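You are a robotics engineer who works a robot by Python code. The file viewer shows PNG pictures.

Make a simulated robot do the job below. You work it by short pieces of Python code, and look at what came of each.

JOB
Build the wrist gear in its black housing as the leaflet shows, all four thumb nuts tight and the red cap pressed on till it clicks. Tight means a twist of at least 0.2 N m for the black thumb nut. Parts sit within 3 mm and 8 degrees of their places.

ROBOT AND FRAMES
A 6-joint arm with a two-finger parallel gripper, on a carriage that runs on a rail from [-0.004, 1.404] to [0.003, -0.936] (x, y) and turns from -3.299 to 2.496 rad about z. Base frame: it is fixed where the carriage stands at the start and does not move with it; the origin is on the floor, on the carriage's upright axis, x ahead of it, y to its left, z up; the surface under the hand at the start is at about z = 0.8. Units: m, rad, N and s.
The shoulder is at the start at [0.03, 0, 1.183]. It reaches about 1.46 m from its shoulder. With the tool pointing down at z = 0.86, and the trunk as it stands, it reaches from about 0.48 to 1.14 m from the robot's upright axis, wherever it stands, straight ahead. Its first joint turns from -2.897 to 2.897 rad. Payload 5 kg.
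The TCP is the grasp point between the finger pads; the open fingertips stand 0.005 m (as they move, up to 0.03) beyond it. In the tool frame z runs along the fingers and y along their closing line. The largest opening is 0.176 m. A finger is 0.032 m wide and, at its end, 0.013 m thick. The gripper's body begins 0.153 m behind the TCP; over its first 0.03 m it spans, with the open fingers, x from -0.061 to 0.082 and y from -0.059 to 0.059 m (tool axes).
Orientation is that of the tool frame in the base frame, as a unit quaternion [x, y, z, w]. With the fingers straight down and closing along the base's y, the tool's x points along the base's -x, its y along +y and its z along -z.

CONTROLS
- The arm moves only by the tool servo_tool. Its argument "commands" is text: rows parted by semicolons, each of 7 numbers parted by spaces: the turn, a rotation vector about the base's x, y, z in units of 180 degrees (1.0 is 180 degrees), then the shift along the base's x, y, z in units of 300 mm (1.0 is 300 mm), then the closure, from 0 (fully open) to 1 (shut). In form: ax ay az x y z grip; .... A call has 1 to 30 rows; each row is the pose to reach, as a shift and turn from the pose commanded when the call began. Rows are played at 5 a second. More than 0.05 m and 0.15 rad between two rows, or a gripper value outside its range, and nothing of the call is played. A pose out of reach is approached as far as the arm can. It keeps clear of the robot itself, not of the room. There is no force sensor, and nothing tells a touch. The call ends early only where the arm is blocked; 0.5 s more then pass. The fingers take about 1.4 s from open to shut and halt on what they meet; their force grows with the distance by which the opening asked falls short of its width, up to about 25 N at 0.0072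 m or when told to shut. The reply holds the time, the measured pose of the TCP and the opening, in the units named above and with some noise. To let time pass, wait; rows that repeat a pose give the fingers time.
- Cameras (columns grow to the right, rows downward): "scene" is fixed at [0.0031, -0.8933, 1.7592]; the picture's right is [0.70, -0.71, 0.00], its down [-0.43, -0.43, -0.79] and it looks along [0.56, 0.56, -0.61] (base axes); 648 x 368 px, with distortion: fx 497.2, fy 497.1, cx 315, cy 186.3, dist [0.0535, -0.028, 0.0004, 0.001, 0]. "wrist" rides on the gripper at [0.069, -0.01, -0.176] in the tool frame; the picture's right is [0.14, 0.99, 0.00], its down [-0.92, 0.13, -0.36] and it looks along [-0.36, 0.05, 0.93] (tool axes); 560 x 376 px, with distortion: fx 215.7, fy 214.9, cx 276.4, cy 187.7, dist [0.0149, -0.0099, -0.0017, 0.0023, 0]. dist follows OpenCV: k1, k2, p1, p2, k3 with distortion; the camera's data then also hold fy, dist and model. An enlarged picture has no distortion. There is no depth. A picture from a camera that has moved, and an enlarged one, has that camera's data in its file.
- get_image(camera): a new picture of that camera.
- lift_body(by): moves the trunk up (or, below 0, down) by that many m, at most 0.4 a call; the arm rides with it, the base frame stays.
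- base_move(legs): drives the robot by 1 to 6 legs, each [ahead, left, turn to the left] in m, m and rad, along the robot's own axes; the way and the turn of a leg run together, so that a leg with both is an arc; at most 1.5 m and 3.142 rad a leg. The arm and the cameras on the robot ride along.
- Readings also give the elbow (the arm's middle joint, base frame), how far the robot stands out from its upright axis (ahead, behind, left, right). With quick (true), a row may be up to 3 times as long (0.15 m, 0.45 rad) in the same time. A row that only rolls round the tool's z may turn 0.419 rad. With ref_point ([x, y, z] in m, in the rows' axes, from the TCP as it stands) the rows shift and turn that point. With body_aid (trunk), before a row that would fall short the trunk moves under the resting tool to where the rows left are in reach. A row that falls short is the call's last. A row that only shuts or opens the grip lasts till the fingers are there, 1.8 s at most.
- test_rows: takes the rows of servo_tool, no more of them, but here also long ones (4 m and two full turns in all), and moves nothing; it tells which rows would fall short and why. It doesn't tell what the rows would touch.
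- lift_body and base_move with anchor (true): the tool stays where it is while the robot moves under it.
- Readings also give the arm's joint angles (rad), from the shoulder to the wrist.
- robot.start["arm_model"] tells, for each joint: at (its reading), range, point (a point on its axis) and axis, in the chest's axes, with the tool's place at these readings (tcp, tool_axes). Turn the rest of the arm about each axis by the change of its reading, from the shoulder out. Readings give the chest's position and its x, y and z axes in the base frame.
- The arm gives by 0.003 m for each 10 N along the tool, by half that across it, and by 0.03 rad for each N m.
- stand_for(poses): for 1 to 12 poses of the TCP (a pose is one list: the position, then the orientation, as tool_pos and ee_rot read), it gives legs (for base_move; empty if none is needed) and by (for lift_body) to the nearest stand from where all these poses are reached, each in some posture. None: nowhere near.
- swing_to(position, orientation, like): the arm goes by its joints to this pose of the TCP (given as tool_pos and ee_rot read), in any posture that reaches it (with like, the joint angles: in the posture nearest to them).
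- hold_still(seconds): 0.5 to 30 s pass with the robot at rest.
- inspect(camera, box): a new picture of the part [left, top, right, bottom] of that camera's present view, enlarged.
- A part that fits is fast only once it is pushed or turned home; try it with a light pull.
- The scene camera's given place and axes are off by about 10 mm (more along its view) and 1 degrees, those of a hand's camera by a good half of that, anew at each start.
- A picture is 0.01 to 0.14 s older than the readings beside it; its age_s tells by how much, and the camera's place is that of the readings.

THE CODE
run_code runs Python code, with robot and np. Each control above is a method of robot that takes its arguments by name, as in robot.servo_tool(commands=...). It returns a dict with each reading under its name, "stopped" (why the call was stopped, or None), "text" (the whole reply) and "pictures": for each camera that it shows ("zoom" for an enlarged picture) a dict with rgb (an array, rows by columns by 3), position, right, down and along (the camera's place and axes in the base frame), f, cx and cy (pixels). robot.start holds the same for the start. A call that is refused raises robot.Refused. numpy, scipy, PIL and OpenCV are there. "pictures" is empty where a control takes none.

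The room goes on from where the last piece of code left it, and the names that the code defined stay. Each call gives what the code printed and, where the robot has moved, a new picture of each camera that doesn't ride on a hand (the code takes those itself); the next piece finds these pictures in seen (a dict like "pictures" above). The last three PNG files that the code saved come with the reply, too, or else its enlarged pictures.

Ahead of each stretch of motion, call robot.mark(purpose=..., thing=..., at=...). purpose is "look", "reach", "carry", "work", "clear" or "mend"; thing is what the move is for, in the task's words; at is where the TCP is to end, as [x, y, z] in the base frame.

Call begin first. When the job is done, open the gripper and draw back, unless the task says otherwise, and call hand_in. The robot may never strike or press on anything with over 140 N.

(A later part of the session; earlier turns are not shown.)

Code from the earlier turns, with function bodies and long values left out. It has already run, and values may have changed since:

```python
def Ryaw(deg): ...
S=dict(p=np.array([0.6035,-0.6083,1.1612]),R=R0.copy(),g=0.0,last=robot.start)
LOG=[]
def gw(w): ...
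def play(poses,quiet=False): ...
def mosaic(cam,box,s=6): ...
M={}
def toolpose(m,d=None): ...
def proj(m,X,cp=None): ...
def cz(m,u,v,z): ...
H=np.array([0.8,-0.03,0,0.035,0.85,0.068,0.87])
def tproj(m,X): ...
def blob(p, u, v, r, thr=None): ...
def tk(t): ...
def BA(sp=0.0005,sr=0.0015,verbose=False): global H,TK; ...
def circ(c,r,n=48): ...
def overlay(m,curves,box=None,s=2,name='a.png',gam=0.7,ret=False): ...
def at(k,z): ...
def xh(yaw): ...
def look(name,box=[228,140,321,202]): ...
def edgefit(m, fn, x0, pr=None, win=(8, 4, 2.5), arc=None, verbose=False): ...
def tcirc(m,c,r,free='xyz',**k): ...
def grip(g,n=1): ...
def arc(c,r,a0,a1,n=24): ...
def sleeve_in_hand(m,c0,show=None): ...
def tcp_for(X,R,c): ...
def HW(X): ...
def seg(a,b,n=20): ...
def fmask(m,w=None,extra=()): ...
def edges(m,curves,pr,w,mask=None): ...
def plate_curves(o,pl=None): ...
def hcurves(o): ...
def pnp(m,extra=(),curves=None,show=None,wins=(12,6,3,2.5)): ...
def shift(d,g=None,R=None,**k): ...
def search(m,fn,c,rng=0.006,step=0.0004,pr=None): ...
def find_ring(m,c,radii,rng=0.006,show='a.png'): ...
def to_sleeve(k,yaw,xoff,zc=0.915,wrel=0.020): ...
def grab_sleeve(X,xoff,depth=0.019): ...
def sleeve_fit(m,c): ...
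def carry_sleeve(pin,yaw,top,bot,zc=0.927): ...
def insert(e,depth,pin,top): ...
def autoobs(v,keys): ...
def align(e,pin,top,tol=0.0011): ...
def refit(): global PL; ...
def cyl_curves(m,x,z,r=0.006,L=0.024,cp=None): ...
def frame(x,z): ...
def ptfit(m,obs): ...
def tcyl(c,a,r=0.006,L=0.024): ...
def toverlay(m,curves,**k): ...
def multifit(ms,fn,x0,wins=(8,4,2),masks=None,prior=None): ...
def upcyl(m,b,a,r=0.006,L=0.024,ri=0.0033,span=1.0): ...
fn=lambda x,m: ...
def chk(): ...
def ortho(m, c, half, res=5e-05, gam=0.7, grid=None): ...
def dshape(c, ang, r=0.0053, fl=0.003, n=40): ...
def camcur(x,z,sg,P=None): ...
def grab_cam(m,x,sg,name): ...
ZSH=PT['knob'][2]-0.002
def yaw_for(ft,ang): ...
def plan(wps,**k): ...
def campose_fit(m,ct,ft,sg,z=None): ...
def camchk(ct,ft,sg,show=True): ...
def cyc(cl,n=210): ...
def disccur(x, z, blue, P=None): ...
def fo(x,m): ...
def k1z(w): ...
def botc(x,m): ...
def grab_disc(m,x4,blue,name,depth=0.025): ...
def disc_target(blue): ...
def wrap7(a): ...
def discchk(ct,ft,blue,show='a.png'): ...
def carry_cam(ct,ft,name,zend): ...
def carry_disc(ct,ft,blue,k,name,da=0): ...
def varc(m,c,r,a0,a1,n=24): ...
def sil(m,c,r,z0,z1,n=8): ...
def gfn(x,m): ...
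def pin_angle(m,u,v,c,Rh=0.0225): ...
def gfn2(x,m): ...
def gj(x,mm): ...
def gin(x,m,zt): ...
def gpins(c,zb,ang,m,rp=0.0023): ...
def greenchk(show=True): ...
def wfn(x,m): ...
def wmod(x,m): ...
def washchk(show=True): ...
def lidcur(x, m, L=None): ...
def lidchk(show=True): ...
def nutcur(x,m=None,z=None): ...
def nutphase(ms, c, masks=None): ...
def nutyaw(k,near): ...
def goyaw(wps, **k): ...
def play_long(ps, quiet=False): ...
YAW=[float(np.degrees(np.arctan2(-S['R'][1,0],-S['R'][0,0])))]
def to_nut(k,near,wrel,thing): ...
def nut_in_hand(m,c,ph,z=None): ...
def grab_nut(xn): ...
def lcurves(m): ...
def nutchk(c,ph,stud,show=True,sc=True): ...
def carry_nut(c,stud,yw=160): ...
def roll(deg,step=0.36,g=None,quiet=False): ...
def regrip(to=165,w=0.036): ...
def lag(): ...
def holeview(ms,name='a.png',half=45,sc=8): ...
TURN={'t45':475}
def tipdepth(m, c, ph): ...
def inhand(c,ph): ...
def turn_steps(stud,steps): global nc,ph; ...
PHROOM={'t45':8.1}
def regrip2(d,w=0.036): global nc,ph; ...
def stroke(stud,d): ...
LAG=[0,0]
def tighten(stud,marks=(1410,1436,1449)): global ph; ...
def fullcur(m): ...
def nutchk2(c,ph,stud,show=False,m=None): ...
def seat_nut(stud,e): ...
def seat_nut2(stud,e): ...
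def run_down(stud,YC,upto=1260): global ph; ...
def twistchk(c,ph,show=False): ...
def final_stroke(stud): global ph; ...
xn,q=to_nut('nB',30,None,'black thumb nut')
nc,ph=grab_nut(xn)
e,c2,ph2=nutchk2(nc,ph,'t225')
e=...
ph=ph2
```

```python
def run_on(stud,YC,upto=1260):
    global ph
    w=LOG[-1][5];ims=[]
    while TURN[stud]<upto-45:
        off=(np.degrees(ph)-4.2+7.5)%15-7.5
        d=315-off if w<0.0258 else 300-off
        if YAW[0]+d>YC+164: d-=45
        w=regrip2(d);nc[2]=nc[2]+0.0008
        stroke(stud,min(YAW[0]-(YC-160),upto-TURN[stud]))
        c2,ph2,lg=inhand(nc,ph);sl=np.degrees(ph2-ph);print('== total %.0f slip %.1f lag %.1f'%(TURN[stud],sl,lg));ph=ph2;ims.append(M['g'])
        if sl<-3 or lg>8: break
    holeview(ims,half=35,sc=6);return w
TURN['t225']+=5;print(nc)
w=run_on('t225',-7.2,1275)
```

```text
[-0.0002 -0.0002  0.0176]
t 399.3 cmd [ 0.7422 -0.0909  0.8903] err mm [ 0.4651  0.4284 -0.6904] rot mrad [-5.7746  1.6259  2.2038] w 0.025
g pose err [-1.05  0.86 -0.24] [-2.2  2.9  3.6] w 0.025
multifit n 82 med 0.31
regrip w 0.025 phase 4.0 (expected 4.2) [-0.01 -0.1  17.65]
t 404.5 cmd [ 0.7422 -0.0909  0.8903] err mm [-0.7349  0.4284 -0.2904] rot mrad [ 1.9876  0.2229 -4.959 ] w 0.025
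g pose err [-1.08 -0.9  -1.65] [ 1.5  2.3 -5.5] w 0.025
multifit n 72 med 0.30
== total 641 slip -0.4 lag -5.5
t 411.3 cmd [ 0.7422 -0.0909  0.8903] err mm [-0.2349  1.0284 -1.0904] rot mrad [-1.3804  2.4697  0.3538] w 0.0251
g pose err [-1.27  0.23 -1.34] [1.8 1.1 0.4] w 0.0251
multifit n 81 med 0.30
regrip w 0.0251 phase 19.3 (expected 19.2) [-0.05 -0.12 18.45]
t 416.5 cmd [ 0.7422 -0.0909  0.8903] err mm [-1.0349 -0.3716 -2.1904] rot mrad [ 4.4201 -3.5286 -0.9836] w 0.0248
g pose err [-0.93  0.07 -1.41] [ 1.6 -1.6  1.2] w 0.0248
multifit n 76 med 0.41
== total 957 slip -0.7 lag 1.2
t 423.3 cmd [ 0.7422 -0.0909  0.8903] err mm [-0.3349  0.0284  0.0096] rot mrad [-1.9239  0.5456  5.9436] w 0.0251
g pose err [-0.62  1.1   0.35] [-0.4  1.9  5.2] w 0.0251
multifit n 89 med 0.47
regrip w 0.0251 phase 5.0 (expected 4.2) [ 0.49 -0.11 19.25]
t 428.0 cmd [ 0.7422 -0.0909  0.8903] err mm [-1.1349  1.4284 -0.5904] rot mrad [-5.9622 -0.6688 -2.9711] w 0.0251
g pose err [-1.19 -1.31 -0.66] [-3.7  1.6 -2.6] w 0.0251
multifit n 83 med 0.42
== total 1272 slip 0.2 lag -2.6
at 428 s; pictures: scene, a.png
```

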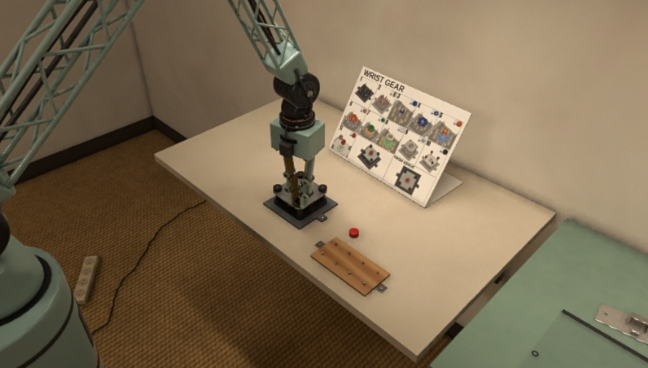

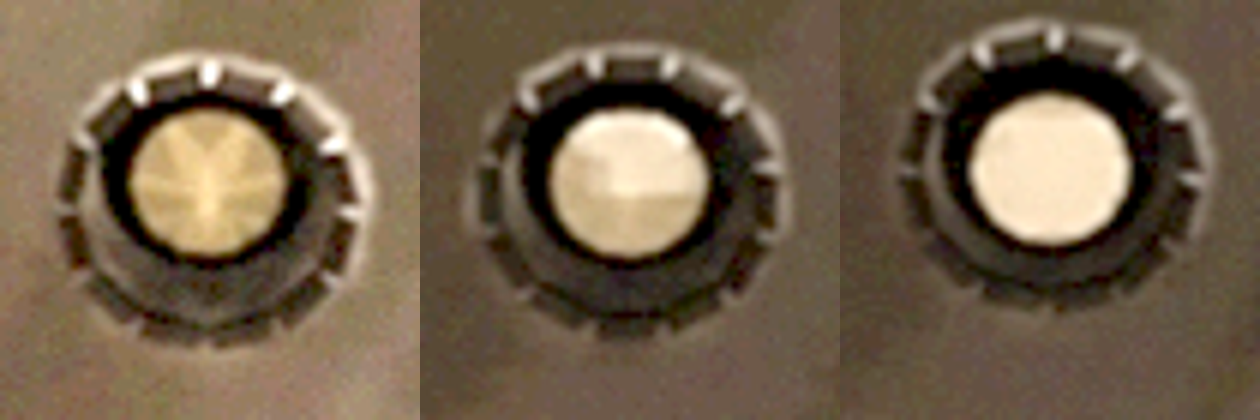

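```python
final_stroke('t225');print(TURN)
```

```text
t 433.5 cmd [ 0.7422 -0.0909  0.8903] err mm [-0.8349  0.2284  1.3096] rot mrad [ 2.5231  3.1038 -3.1041] w 0.025
g pose err [-0.97  0.57  0.61] [ 3.4  2.  -0.1] w 0.025
multifit n 86 med 0.58
regrip w 0.025 phase 3.7 (expected 4.2) [ 0.52 -0.21 20.04]
t 436.1 cmd [ 0.7422 -0.0909  0.8903] err mm [-0.1349 -0.3716 -1.1904] rot mrad [-2.7899 -0.4637  1.5975] w 0.025
h pose err [ 0.36 -0.07  0.52] [-3.   0.3  3.6] w 0.025
pnp n 301 med 0.33 d [-0.18 -0.77  0.37  0.06 -2.15  0.81] true-cmd [ 0.19 -0.84  0.88] [-3.  -1.9  4.4]
multifit n 95 med 0.54
== yaw -71 true lag 4.4 read 1.6 nut phase in hand 3.2 in room 15.9 [ 0.39 -0.27 20.2 ] w 0.025
slip -0.5
t 437.0 cmd [ 0.7422 -0.0909  0.8903] err mm [-0.0349 -0.5716 -1.1904] rot mrad [1.4992 1.3234 8.3713] w 0.025
h pose err [-0.27 -1.46 -0.2 ] [ 0.4  0.8 10.2] w 0.025
pnp n 271 med 0.53 d [0.57 0.29 0.05 0.52 1.78 0.83] true-cmd [ 0.3  -1.17 -0.15] [ 1.   2.6 11. ]
multifit n 97 med 0.47
== yaw -97 true lag 11.0 read 8.4 nut phase in hand 2.2 in room 21.3 [ 0.55 -0.3  20.2 ] w 0.025
slip -1.0
{'t45': 1483, 't135': np.float64(1471.0), 't315': np.float64(1479.0), 't225': np.float64(1471.0)}
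at 437 s; pictures: scene, a.png
```

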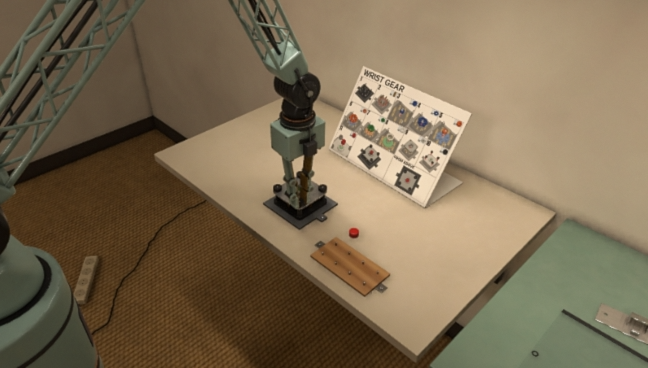

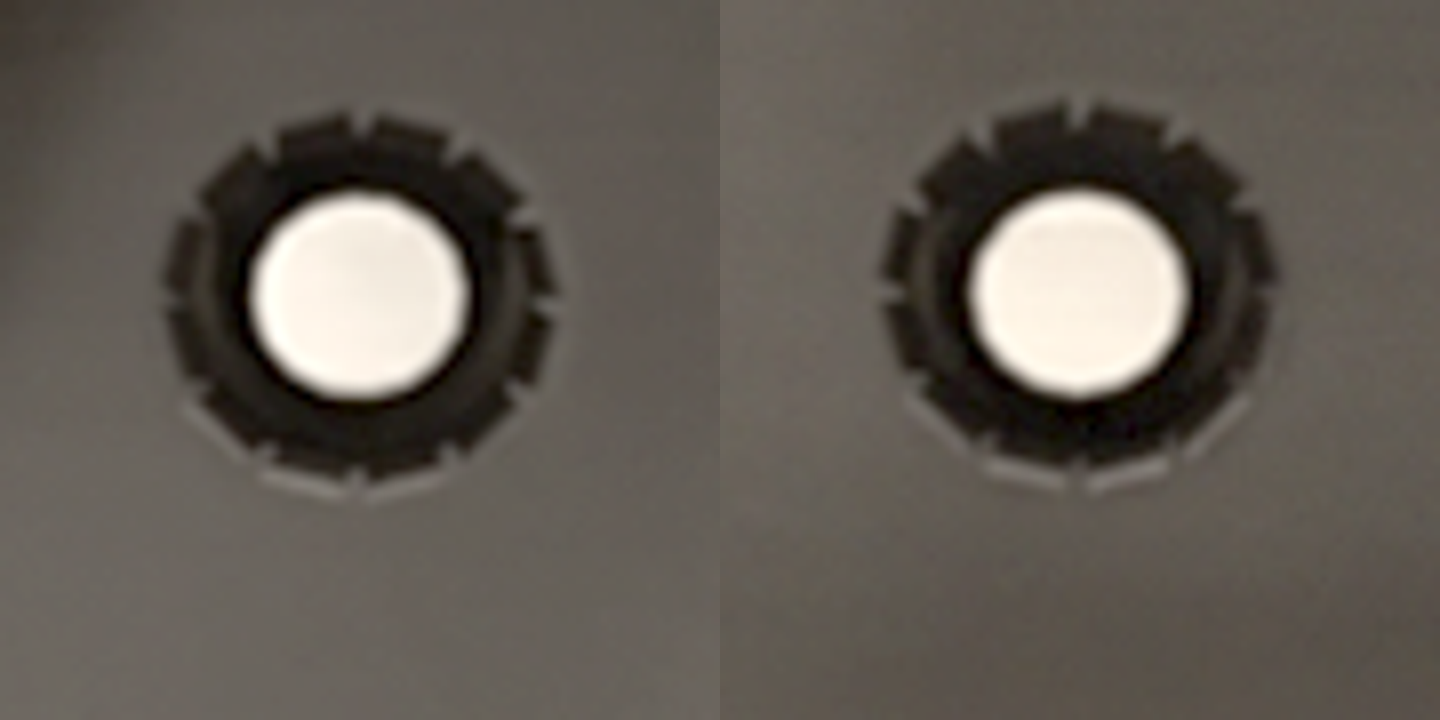

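```python
stroke('t225',6);ph=twistchk(nc,ph);l0=LAG[0]
if l0>8:
    robot.mark(purpose='clear',thing='black thumb nut',at=[S['p'][0],S['p'][1],0.92])
    play([(S['p'],S['R'],gw(0.038))]);ph=twistchk(nc,ph,False);print('spring-back %.1f mrad'%(l0-LAG[0]));PHROOM['t225']=LAG[1]
ms=mosaic('scene',[330,214,378,250]);M['sc_cap']=ms;overlay(ms,[],None,3,'a.png',gam=0.8)
overlay(M['cap0'],[],(1500,240,1740,460),3,'b.png',gam=0.8)
```

```text
t 437.5 cmd [ 0.7422 -0.0909  0.8903] err mm [-0.0349 -0.6716 -1.1904] rot mrad [1.5674 1.2439 9.3561] w 0.025
h pose err [ 0.35 -0.37  0.31] [ 0.4  0.1 10.1] w 0.025
pnp n 264 med 0.58 d [-0.18 -0.86 -0.41  0.5   2.17  1.27] true-cmd [ 0.17 -1.22 -0.1 ] [ 0.9  2.3 11.3]
multifit n 92 med 0.50
== yaw -103 true lag 11.3 read 9.4 nut phase in hand 1.5 in room 16.0 [ 0.65 -0.31 20.2 ] w 0.025
t 438.2 cmd [ 0.7422 -0.0909  0.8903] err mm [-0.0349 -0.5716 -1.1904] rot mrad [ 1.5664  1.2431 -1.8878] w 0.0383
h pose err [-0.15 -0.27 -0.74] [ 1.1  1.  -0.6] w 0.0383
pnp n 270 med 0.54 d [ 0.33 -0.94  0.55  0.45  1.81  0.91] true-cmd [ 0.18 -1.21 -0.18] [1.5 2.8 0.3]
multifit n 145 med 0.45
== yaw -103 true lag 0.3 read -1.9 nut phase in hand 1.4 in room 15.5 [ 0.62 -0.23 20.2 ] w 0.0383
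spring-back 11.1 mrad
at 438 s; pictures: scene, a.png, b.png
```

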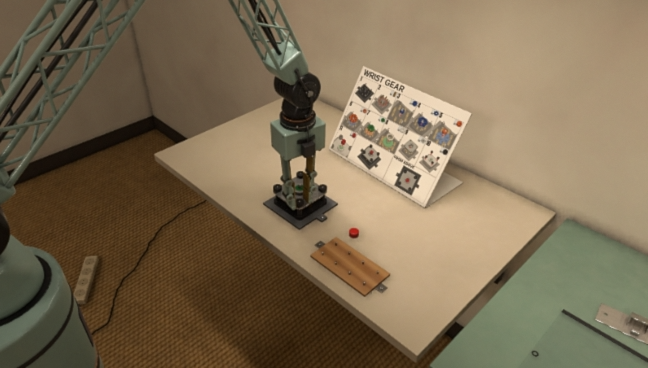

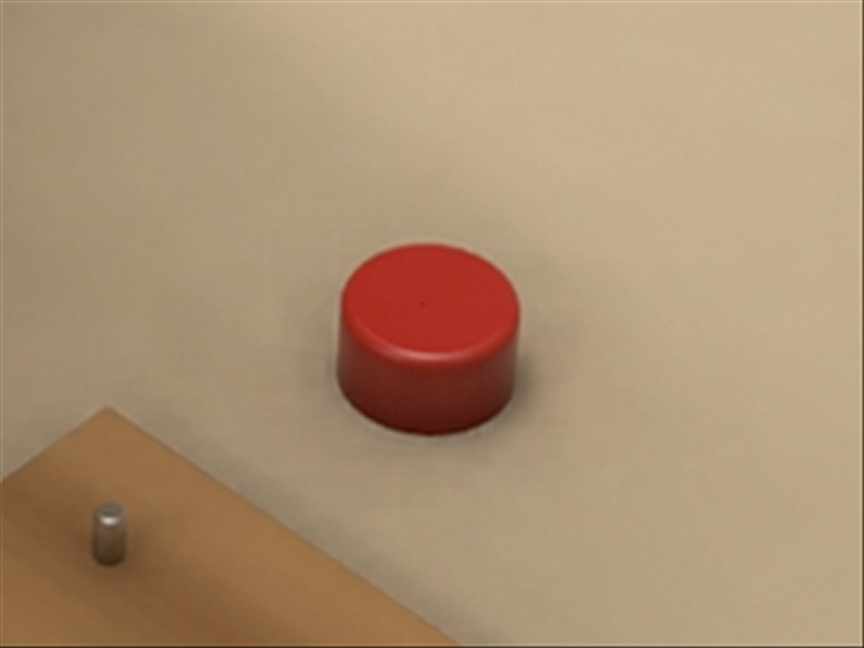

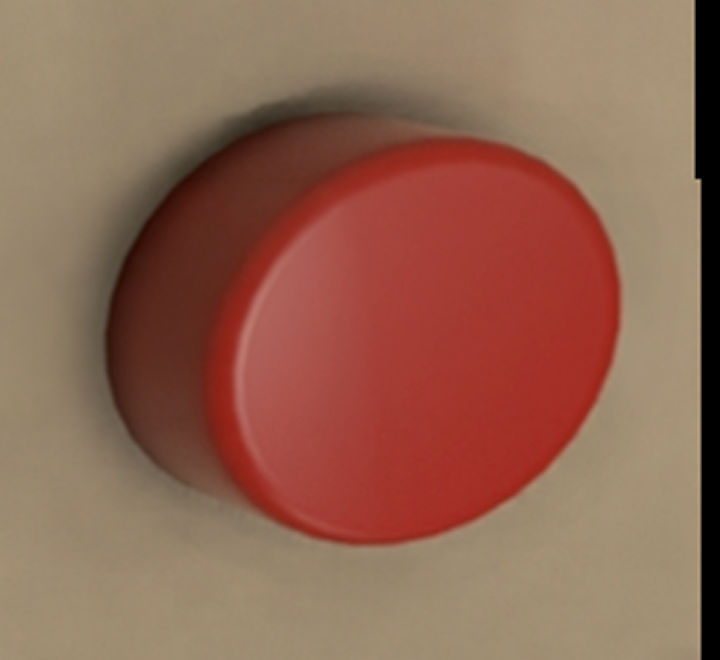

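```python
import cv2
from scipy.optimize import least_squares
from scipy.spatial import ConvexHull
from scipy.ndimage import map_coordinates as mc
def redness(m):
    a=m['rgb'].astype(np.float32)+8
    return cv2.GaussianBlur(np.log(a[...,0]/a[...,1]),(0,0),0.8)
def red_outline(m,th=0.45):
    rd=redness(m);mk=(rd>th).astype('uint8');n,lab,st,_=cv2.connectedComponentsWithStats(mk);k=1+np.argmax(st[1:,4])
    cs,_=cv2.findContours((lab==k).astype('uint8'),cv2.RETR_EXTERNAL,cv2.CHAIN_APPROX_NONE);c=max(cs,key=len)[:,0].astype(float)
    c0=c.mean(0);n=(c-c0)/np.linalg.norm(c-c0,axis=1)[:,None];s=np.arange(-4,4.01,0.25)
    a=cv2.GaussianBlur(m['rgb'][...,1].astype(np.float32),(0,0),0.7)
    P=c[:,None]+n[:,None]*s[None,:,None];g=np.gradient(mc(a,[P[...,1],P[...,0]],order=1),axis=1)
    return c+n*s[np.argmax(np.abs(g),1)][:,None]
def capsurf(r,h,f):
    t=np.linspace(0,2*np.pi,96,endpoint=False);o=[]
    for rr,z in [(r,-h+0.0005),(r-0.0005,-h)]+[(r-f+f*np.cos(a),-f+f*np.sin(a)) for a in np.linspace(0,np.pi/2,5)]:
        o.append(np.stack([rr*np.cos(t),rr*np.sin(t),0*t+z],1))
    return np.vstack(o)
def P2(m,X):
    q=np.array(proj(m,X));return q if q.shape[-1]==2 and q.shape[0]!=2 else q.T
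def silres(m,X,pts):
    hl=ConvexHull(P2(m,X));return (pts@hl.equations[:,:2].T+hl.equations[:,2]).max(1)
views=[M['sc_cap'],M['cap0']];outs=[red_outline(m)[::2] for m in views]
def res(x): return np.concatenate([silres(m,capsurf(x[3],x[4],x[5])+x[:3],o) for m,o in zip(views,outs)]+[[(x[2]-x[4]-0.801)/0.0001]])
s=least_squares(res,[0.811,-0.245,0.817,0.0135,0.016,0.002],x_scale=0.001,loss='soft_l1');CAP=s.x;print(s.x,np.median(np.abs(s.fun)))
ml=mosaic('scene',[326,120,398,172]);overlay(ml,[],None,3.5,'a.png',gam=1.0)
m=M['sc_cap'];overlay(m,[circ(CAP[:3]-[0,0,CAP[5]],CAP[3],48),circ(CAP[:3]-[0,0,CAP[4]],CAP[3],48)],None,3,'b.png',gam=0.8)
print([k for k in M])
```

```text
[ 0.8057 -0.2441  0.8152  0.0136  0.0156 -0.0001] 0.2588215218792129
['v1', 'sc1', 'v2', 'sc2', 'v2b', 'v2c', 'v3', 'sc3', 'sc3b', 'g', 'h', 'v4', 's', 'v5', 'v6', 'v7', 'v8', 'v9', 'sc9', 'v10', 'sc10', 'gb', 'sd', 'gd', 'go', 'vo', 'sg', 'gg', 'sg2', 'gw', 'gl', 'gn', 'h0', 'h1', 'cap0', 'cap1', 'sc_cap']
at 438 s; pictures: a.png, b.png
```

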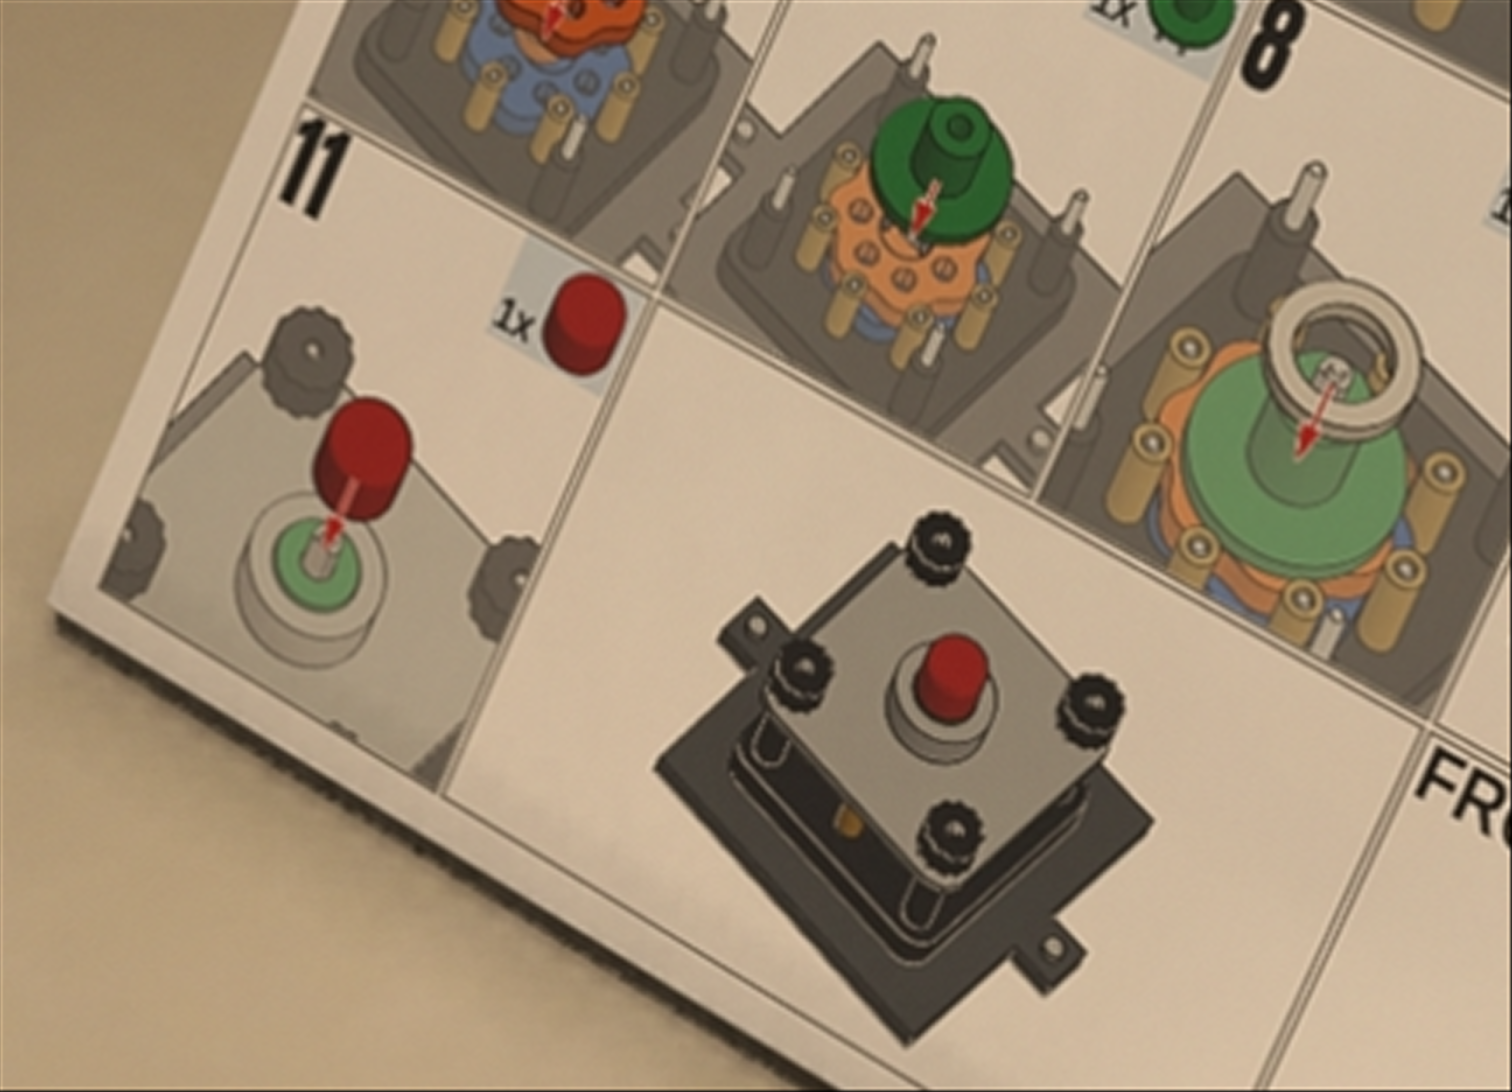

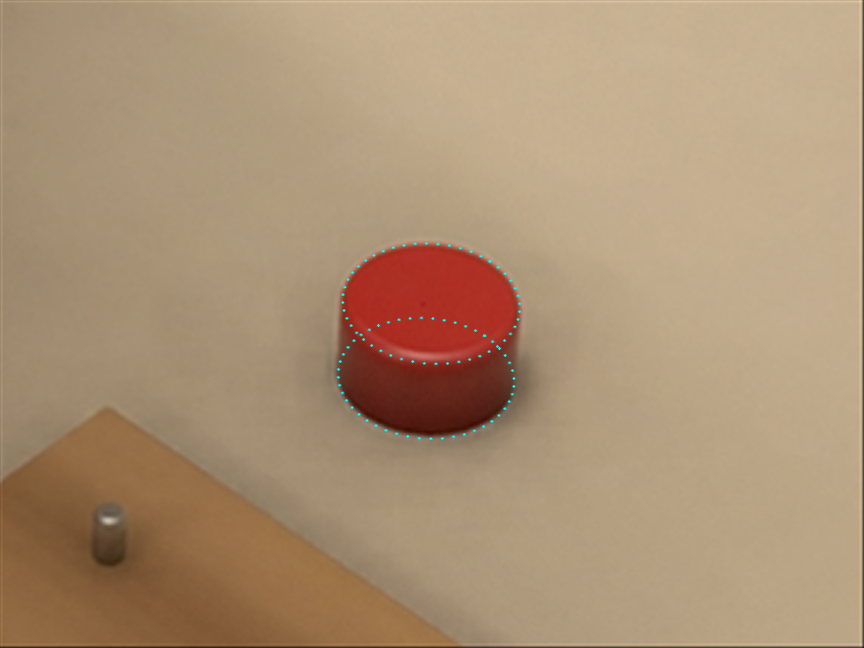

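```python
def capsurf(r,h,f,fb=0.0008):
    t=np.linspace(0,2*np.pi,96,endpoint=False);o=[]
    for rr,z in [(r,-h+fb),(r-0.3*fb,-h+0.3*fb),(r-fb,-h)]+[(r-f+f*np.cos(a),-f+f*np.sin(a)) for a in np.linspace(0,np.pi/2,5)]:
        o.append(np.stack([rr*np.cos(t),rr*np.sin(t),0*t+z],1))
    return np.vstack(o)
def res(x): return np.concatenate([silres(m,capsurf(x[3],x[4],0.0015)+x[:3],o) for m,o in zip(views,outs)])
s=least_squares(res,[0.8057,-0.244,0.817,0.0135,0.016],x_scale=0.001,loss='soft_l1');CAP=s.x;print(s.x*1e3,np.median(np.abs(s.fun)))
m=M['sc_cap']
for u,v in [(107,407),(460,648)]: print(cz(m,u/3,v/3,0.809))
m=M['cap0']
for u,v in [(1525,572),(1733,512)]: print(cz(m,u,v,0.809))
print(H,ZSH)
overlay(m,[circ(CAP[:3],CAP[3]-0.0015,48),circ(CAP[:3]-[0,0,CAP[4]-0.0008],CAP[3],48)],(1500,240,1740,460),3,'b.png',gam=0.8)
```

```text
[ 805.6765 -244.1297  816.2432   13.7582   16.772 ] 0.30504351143717656
[ 0.758  -0.2207  0.809 ]
[ 0.7579 -0.2933  0.809 ]
[ 0.7627 -0.218   0.809 ]
[ 0.7624 -0.263   0.809 ]
[ 0.7887 -0.0446  0.0052  0.0419  0.8443  0.066   0.8694] 0.8762267072692544
at 438 s; pictures: b.png
```

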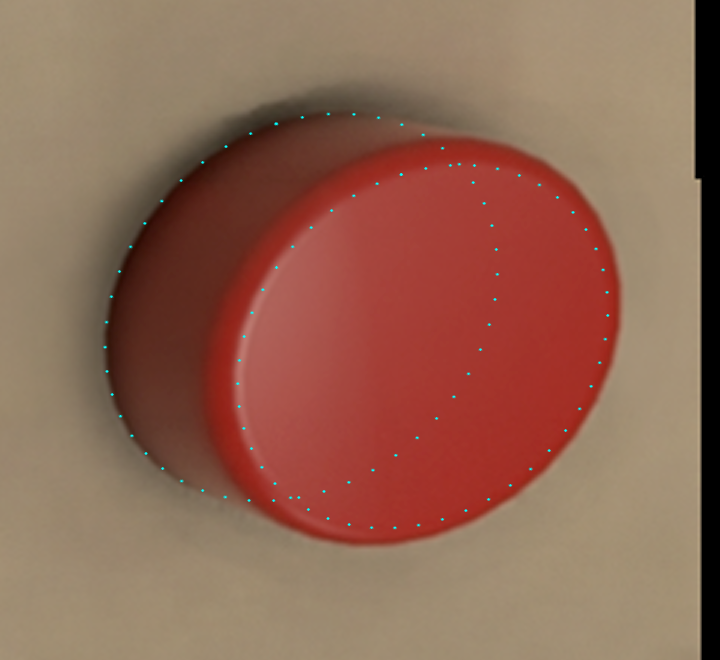

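```python
def capfit(m,X0,freez=False,show=None):
    o=red_outline(m);mk=fmask(m);ok=~mk[np.clip(o[:,1].round().astype(int),0,mk.shape[0]-1),np.clip(o[:,0].round().astype(int),0,mk.shape[1]-1)].astype(bool) if MASKTRUE_IS_FINGER else mk[o[:,1].round().astype(int),o[:,0].round().astype(int)].astype(bool)
    o=o[ok];Sf=capsurf(CAP[3],CAP[4],0.0015)
    fn=(lambda x:silres(m,Sf+x,o)) if freez else (lambda x:silres(m,Sf+np.r_[x,X0[2]],o))
    s=least_squares(fn,X0 if freez else X0[:2],x_scale=0.001,loss='cauchy',f_scale=0.7);X=s.x if freez else np.r_[s.x,X0[2]]
    print('cap',X.round(5),'n',len(o),'med %.2f mean %.2f'%(np.median(np.abs(s.fun)),np.median(s.fun)))
    if show: overlay(m,[circ(X,CAP[3]-0.0015,48),circ(X-[0,0,0.0015],CAP[3],48),circ(X-[0,0,CAP[4]-0.0008],CAP[3],48)],None,1.5,show,gam=0.7)
    return X
mk=fmask(M['h']);print(mk.dtype,mk.shape,mk[1100,300],mk[100,800]);MASKTRUE_IS_FINGER=bool(mk[1100,300])
T=np.r_[CAP[:2],CAP[2]+0.019+0.024]
robot.mark(purpose='reach',thing='red cap',at=(T-[0,0,0.024]).tolist())
goyaw([([S['p'][0],S['p'][1],0.922],None,None),([T[0],T[1],0.915],-133,gw(0.042)),(T,None,None)],v=0.2,w=0.7,rad=0.018)
m=look('gc',[210,125,345,215]);X=capfit(m,CAP[:3],True);X=capfit(m,CAP[:3],show='a.png')
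```

```text
uint8 (1290, 1740) 1 0
t 440.4 cmd [ 0.8057 -0.2441  0.8592] err mm [ 0.5235 -0.5703  0.5568] rot mrad [ 3.429  -2.8706  0.5081] w 0.0423
gc pose err [ 0.7  -1.3   0.13] [1.3 0.5 0.6] w 0.0423
cap [ 0.8052 -0.2442  0.8165] n 465 med 0.22 mean -0.01
cap [ 0.8052 -0.2442  0.8162] n 465 med 0.25 mean 0.08
at 440 s; pictures: scene, a.png
```

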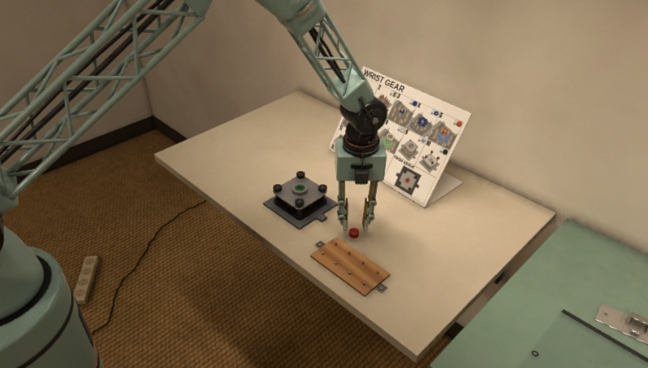

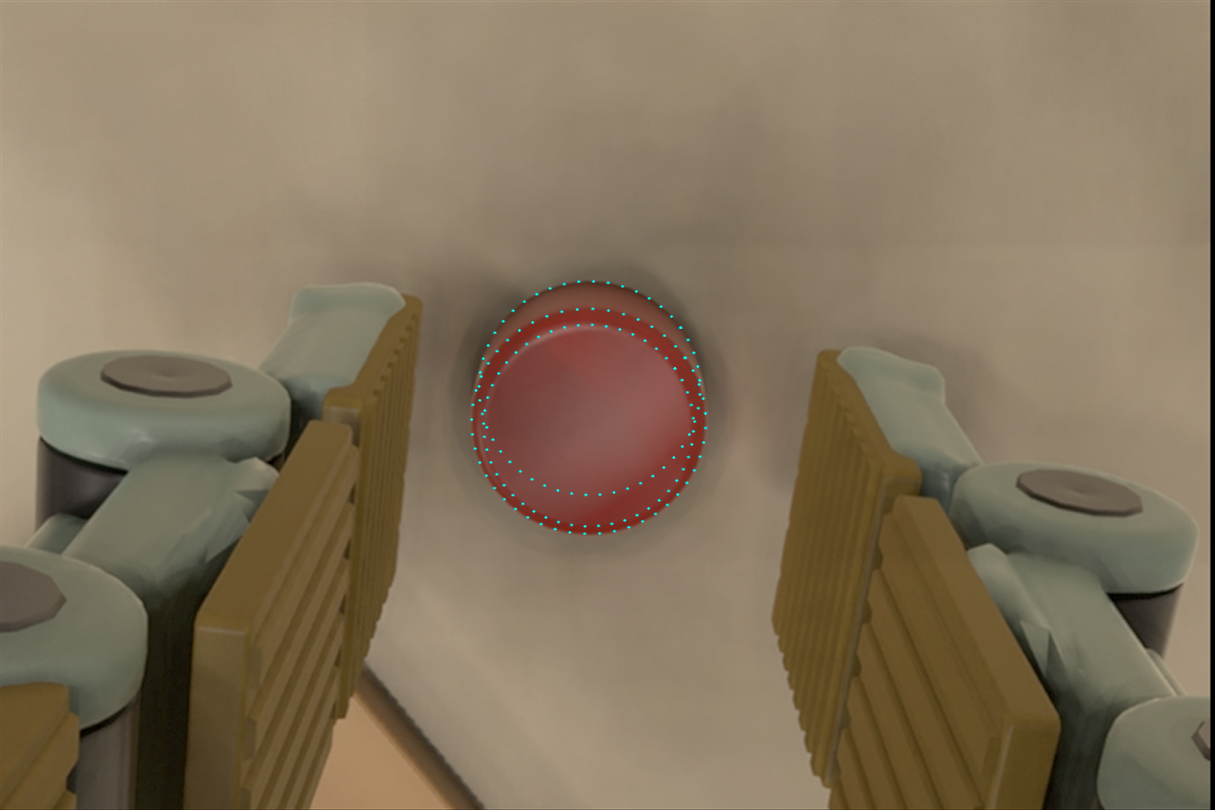

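```python
X[2]=0.8164;p,R=toolpose(m);T=X-R@[0,0,0.0185]
shift(T-p,v=0.07,g=gw(0.037))
m=look('g',[220,140,335,203]);X1=capfit(m,X);p,R=toolpose(m);cc=R.T@(X1-p);print('before closing',(cc*1e3).round(2))
if abs(cc[0])>0.0015: shift(R@[cc[0]*0.7,0,0],v=0.02)
grip(1.0)
m=look('g',[220,140,335,203]);X1=capfit(m,X1,show='c.png');p,R=toolpose(m);cc=R.T@(X1-p);print('in hand',(cc*1e3).round(2));M['gcap']=m
X2=capfit(m,X1,True);print('free z',(R.T@(X2-p)*1e3).round(2))
```

```text
t 441.8 cmd [ 0.8045 -0.2429  0.8348] err mm [-1.984   0.8339  1.5287] rot mrad [ 3.429  -2.8706  0.5081] w 0.0372
g pose err [-1.39 -0.26  0.79] [3.3 2.9 3. ] w 0.0372
cap [ 0.8044 -0.2433  0.8164] n 529 med 0.45 mean 0.28
before closing [ 0.79  1.16 19.15]
t 442.6 cmd [ 0.8045 -0.2429  0.8348] err mm [-1.884   0.8339  1.5287] rot mrad [ 3.429  -2.8706  0.5081] w 0.0273
g pose err [-1.38 -0.25  0.78] [3.3 2.8 3.1] w 0.0273
cap [ 0.8035 -0.2424  0.8164] n 348 med 0.45 mean 0.25
in hand [ 0.83 -0.22 19.15]
cap [ 0.8036 -0.2422  0.8171] n 348 med 0.24 mean -0.05
free z [ 1.07 -0.23 18.44]
at 443 s; pictures: scene, c.png
```

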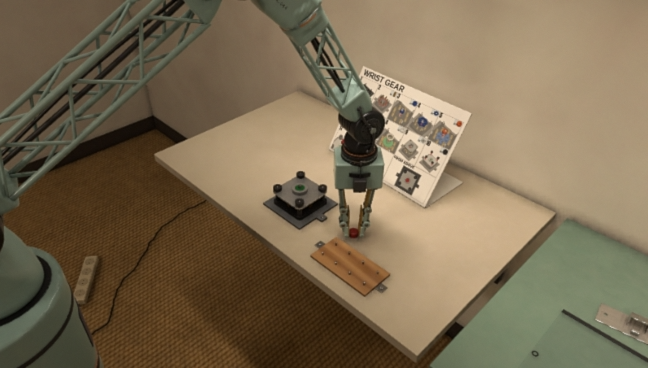

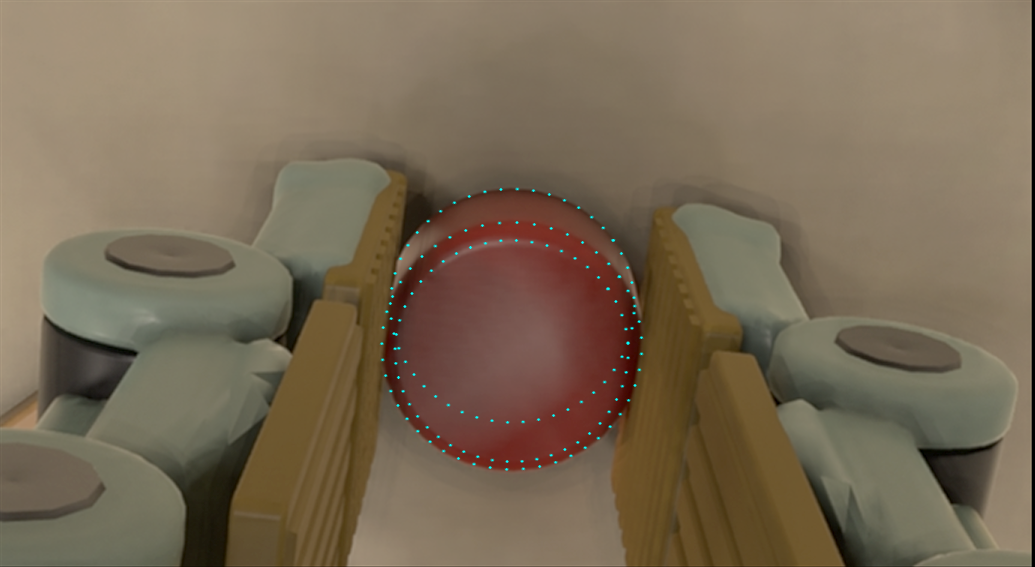

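```python
cc=np.array([0.00092,-0.00022,0.0189]);R=Ryaw(-133)
T=np.r_[H[:2],0.878+0.0035+CAP[4]]-R@cc-[0.0,-0.0005,0]
robot.mark(purpose='carry',thing='red cap',at=(T-[0,0,0.012]).tolist())
goyaw([([S['p'][0],S['p'][1],0.932],None,None),([T[0],T[1],0.932],None,None),(T,None,None)],v=0.2,w=0.7,rad=0.018)
def capchk(show=True,sc=True):
    m=look('h',[130,85,420,300]);cur=fullcur(m);ex=[circ(cc+[0,0,h],0.0155) for h in (0,0.017)];p,R=pnp(m,extra=ex,curves=cur)
    X=capfit(m,p+R@cc);c2=R.T@(X-p);B=X+R@[0,0,CAP[4]];e=np.r_[B[:2]-H[:2],B[2]]
    print('cap bottom: offset',(e[:2]*1e3).round(2),'z %.4f'%B[2],'in hand',(c2*1e3).round(2))
    if show: overlay(m,cur+[circ(X-[0,0,0.0015],CAP[3],48),circ(X-[0,0,CAP[4]-0.0008],CAP[3],48)],None,1,'a.png')
    if sc:
        ms=mosaic('scene',[275,162,329,206]);M['s']=ms;overlay(ms,[],None,4,'b.png',gam=0.7)
        Xs=capfit_s(ms,X)
    return e,c2
def capfit_s(ms,X0):
    o=red_outline(ms,0.6);Sf=capsurf(CAP[3],CAP[4],0.0015);r=np.array(ms['right']);r=r/np.linalg.norm(r)
    s=least_squares(lambda x:silres(ms,Sf+np.r_[H[:2],X0[2]]+r*x[0]+[0,0,x[1]],o),[0,0],x_scale=0.001,loss='cauchy',f_scale=0.5)
    print('scene: sideways %.2f mm, top z %.4f, med %.2f'%(s.x[0]*1e3,X0[2]+s.x[1],np.median(np.abs(s.fun))));return s.x[0],X0[2]+s.x[1]
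e,c2=capchk()
```

```text
t 445.3 cmd [ 0.7882 -0.0449  0.9172] err mm [-0.4948 -0.354  -1.772 ] rot mrad [1.0362 2.6304 2.3412] w 0.0273
h pose err [-0.67 -1.92  0.57] [-0.8  1.6 -0.5] w 0.0273
pnp n 553 med 0.47 d [ 0.3  -0.07 -1.11  0.78  1.29  1.18] true-cmd [-0.37 -1.99 -0.55] [-0.   2.9  0.7]
cap [ 0.7882 -0.0462  0.8977] n 322 med 0.31 mean 0.06
cap bottom: offset [-0.5  -1.62] z 0.8810 in hand [ 0.81 -0.15 18.9 ]
scene: sideways 0.80 mm, top z 0.8976, med 0.56
at 445 s; pictures: scene, a.png, b.png
```

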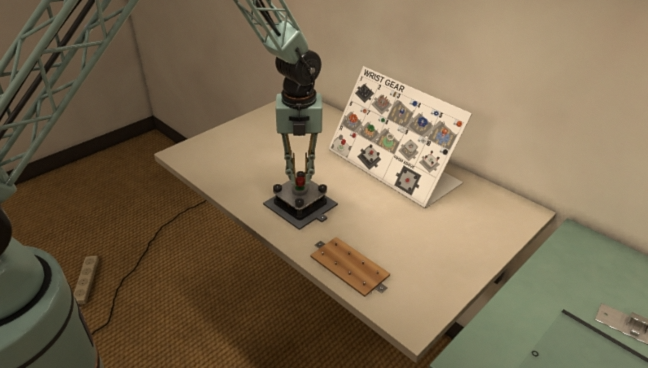

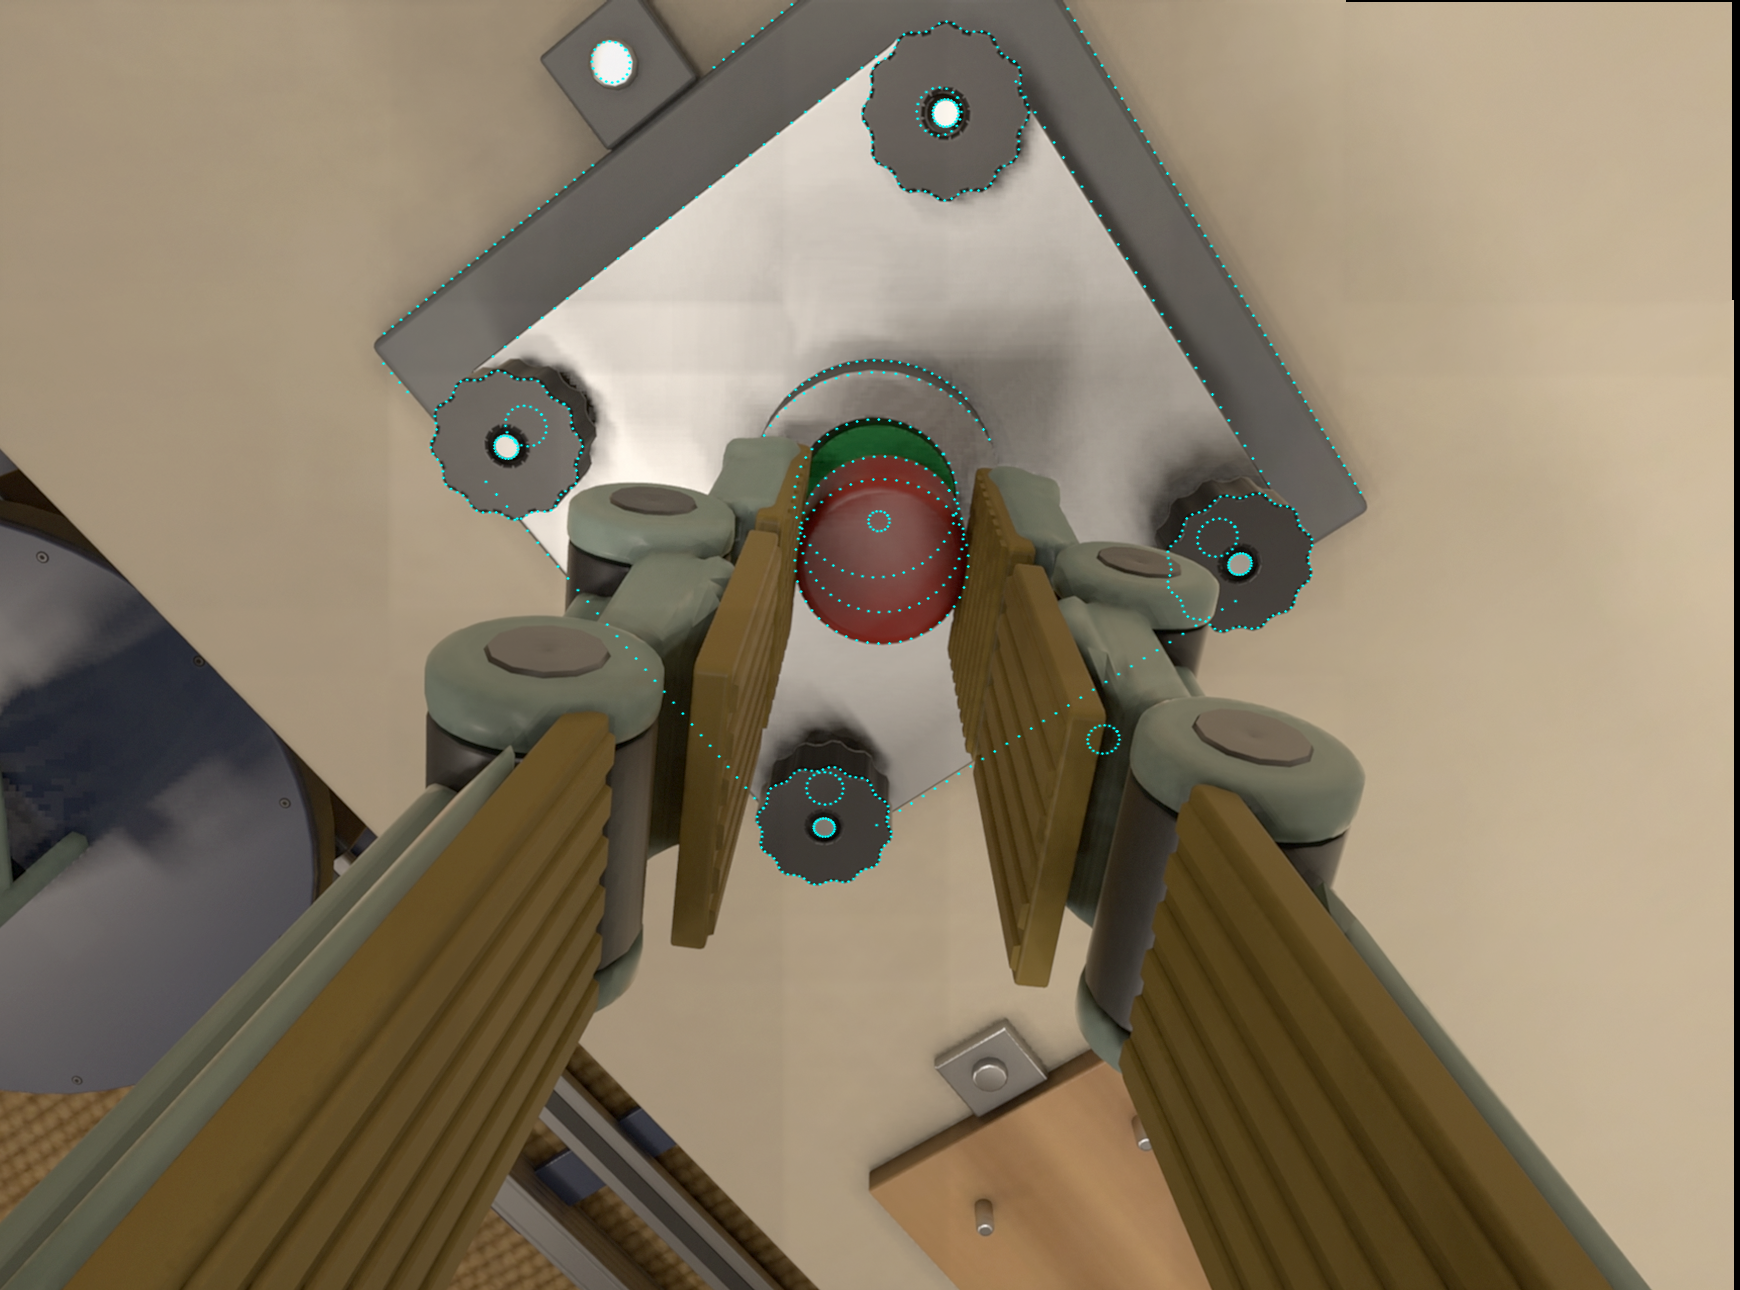

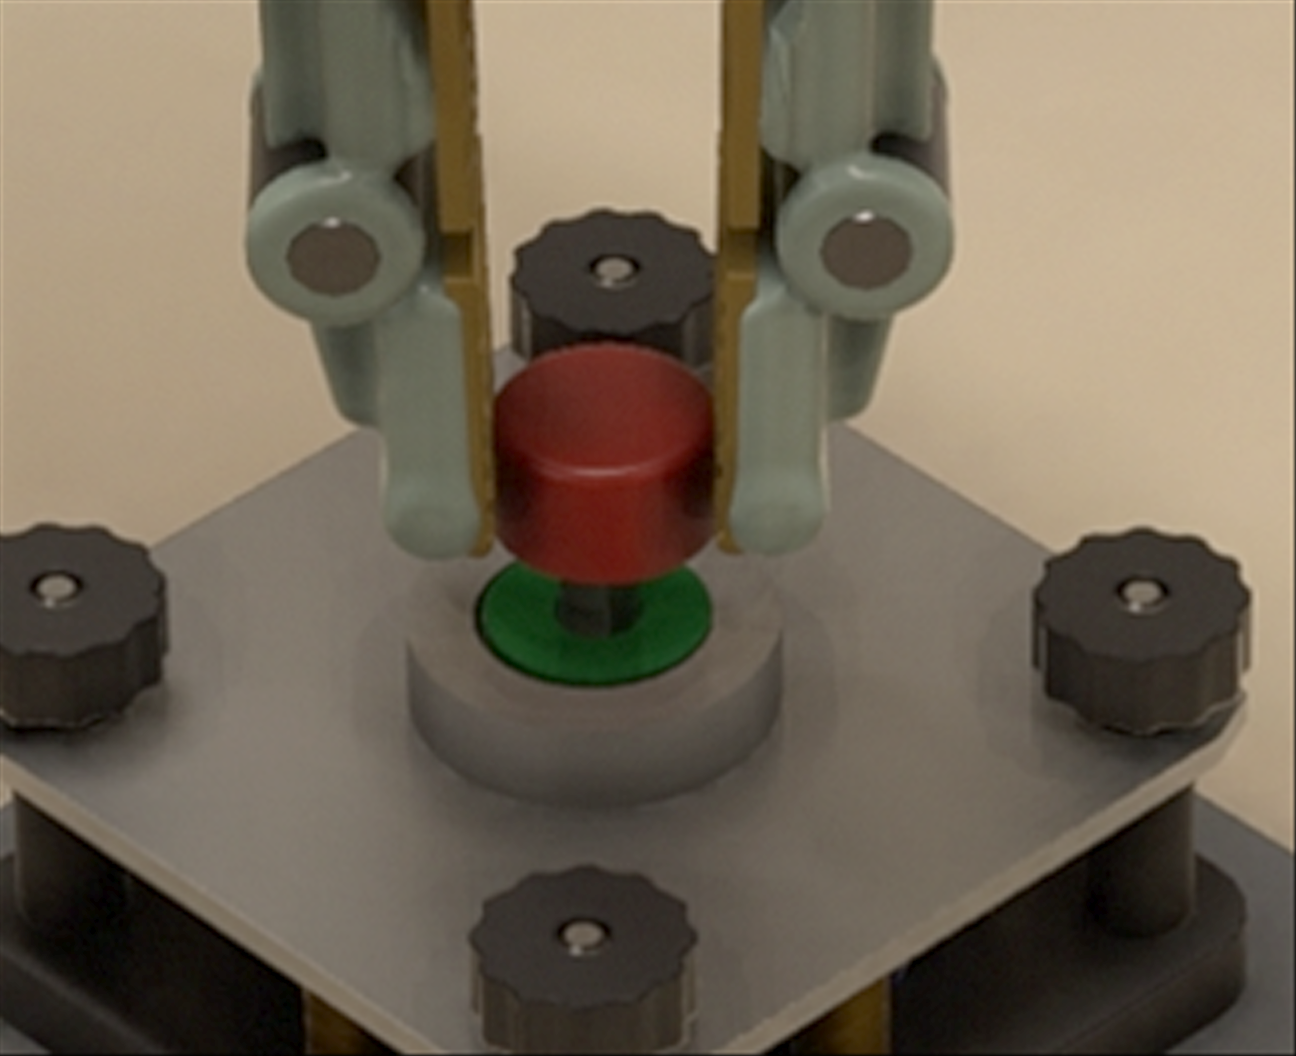

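```python
shift([0.0002,0.0005,-0.0036],v=0.02)
e,c2=capchk(show=False)
```

```text
t 445.9 cmd [ 0.7884 -0.0444  0.9136] err mm [-0.0948  0.646  -0.672 ] rot mrad [-0.7971  1.8333  2.3412] w 0.0273
h pose err [ 0.76 -0.77 -1.23] [-1.7  2.7  1.9] w 0.0273
pnp n 537 med 0.47 d [-0.5  -0.85  0.52  0.41  0.65 -0.58] true-cmd [ 0.27 -1.62 -0.71] [-1.3  3.4  1.3]
cap [ 0.789  -0.0454  0.894 ] n 325 med 0.34 mean 0.05
cap bottom: offset [ 0.33 -0.81] z 0.8772 in hand [ 0.81 -0.14 18.9 ]
scene: sideways 0.68 mm, top z 0.8952, med 0.59
at 446 s; pictures: scene, b.png
```

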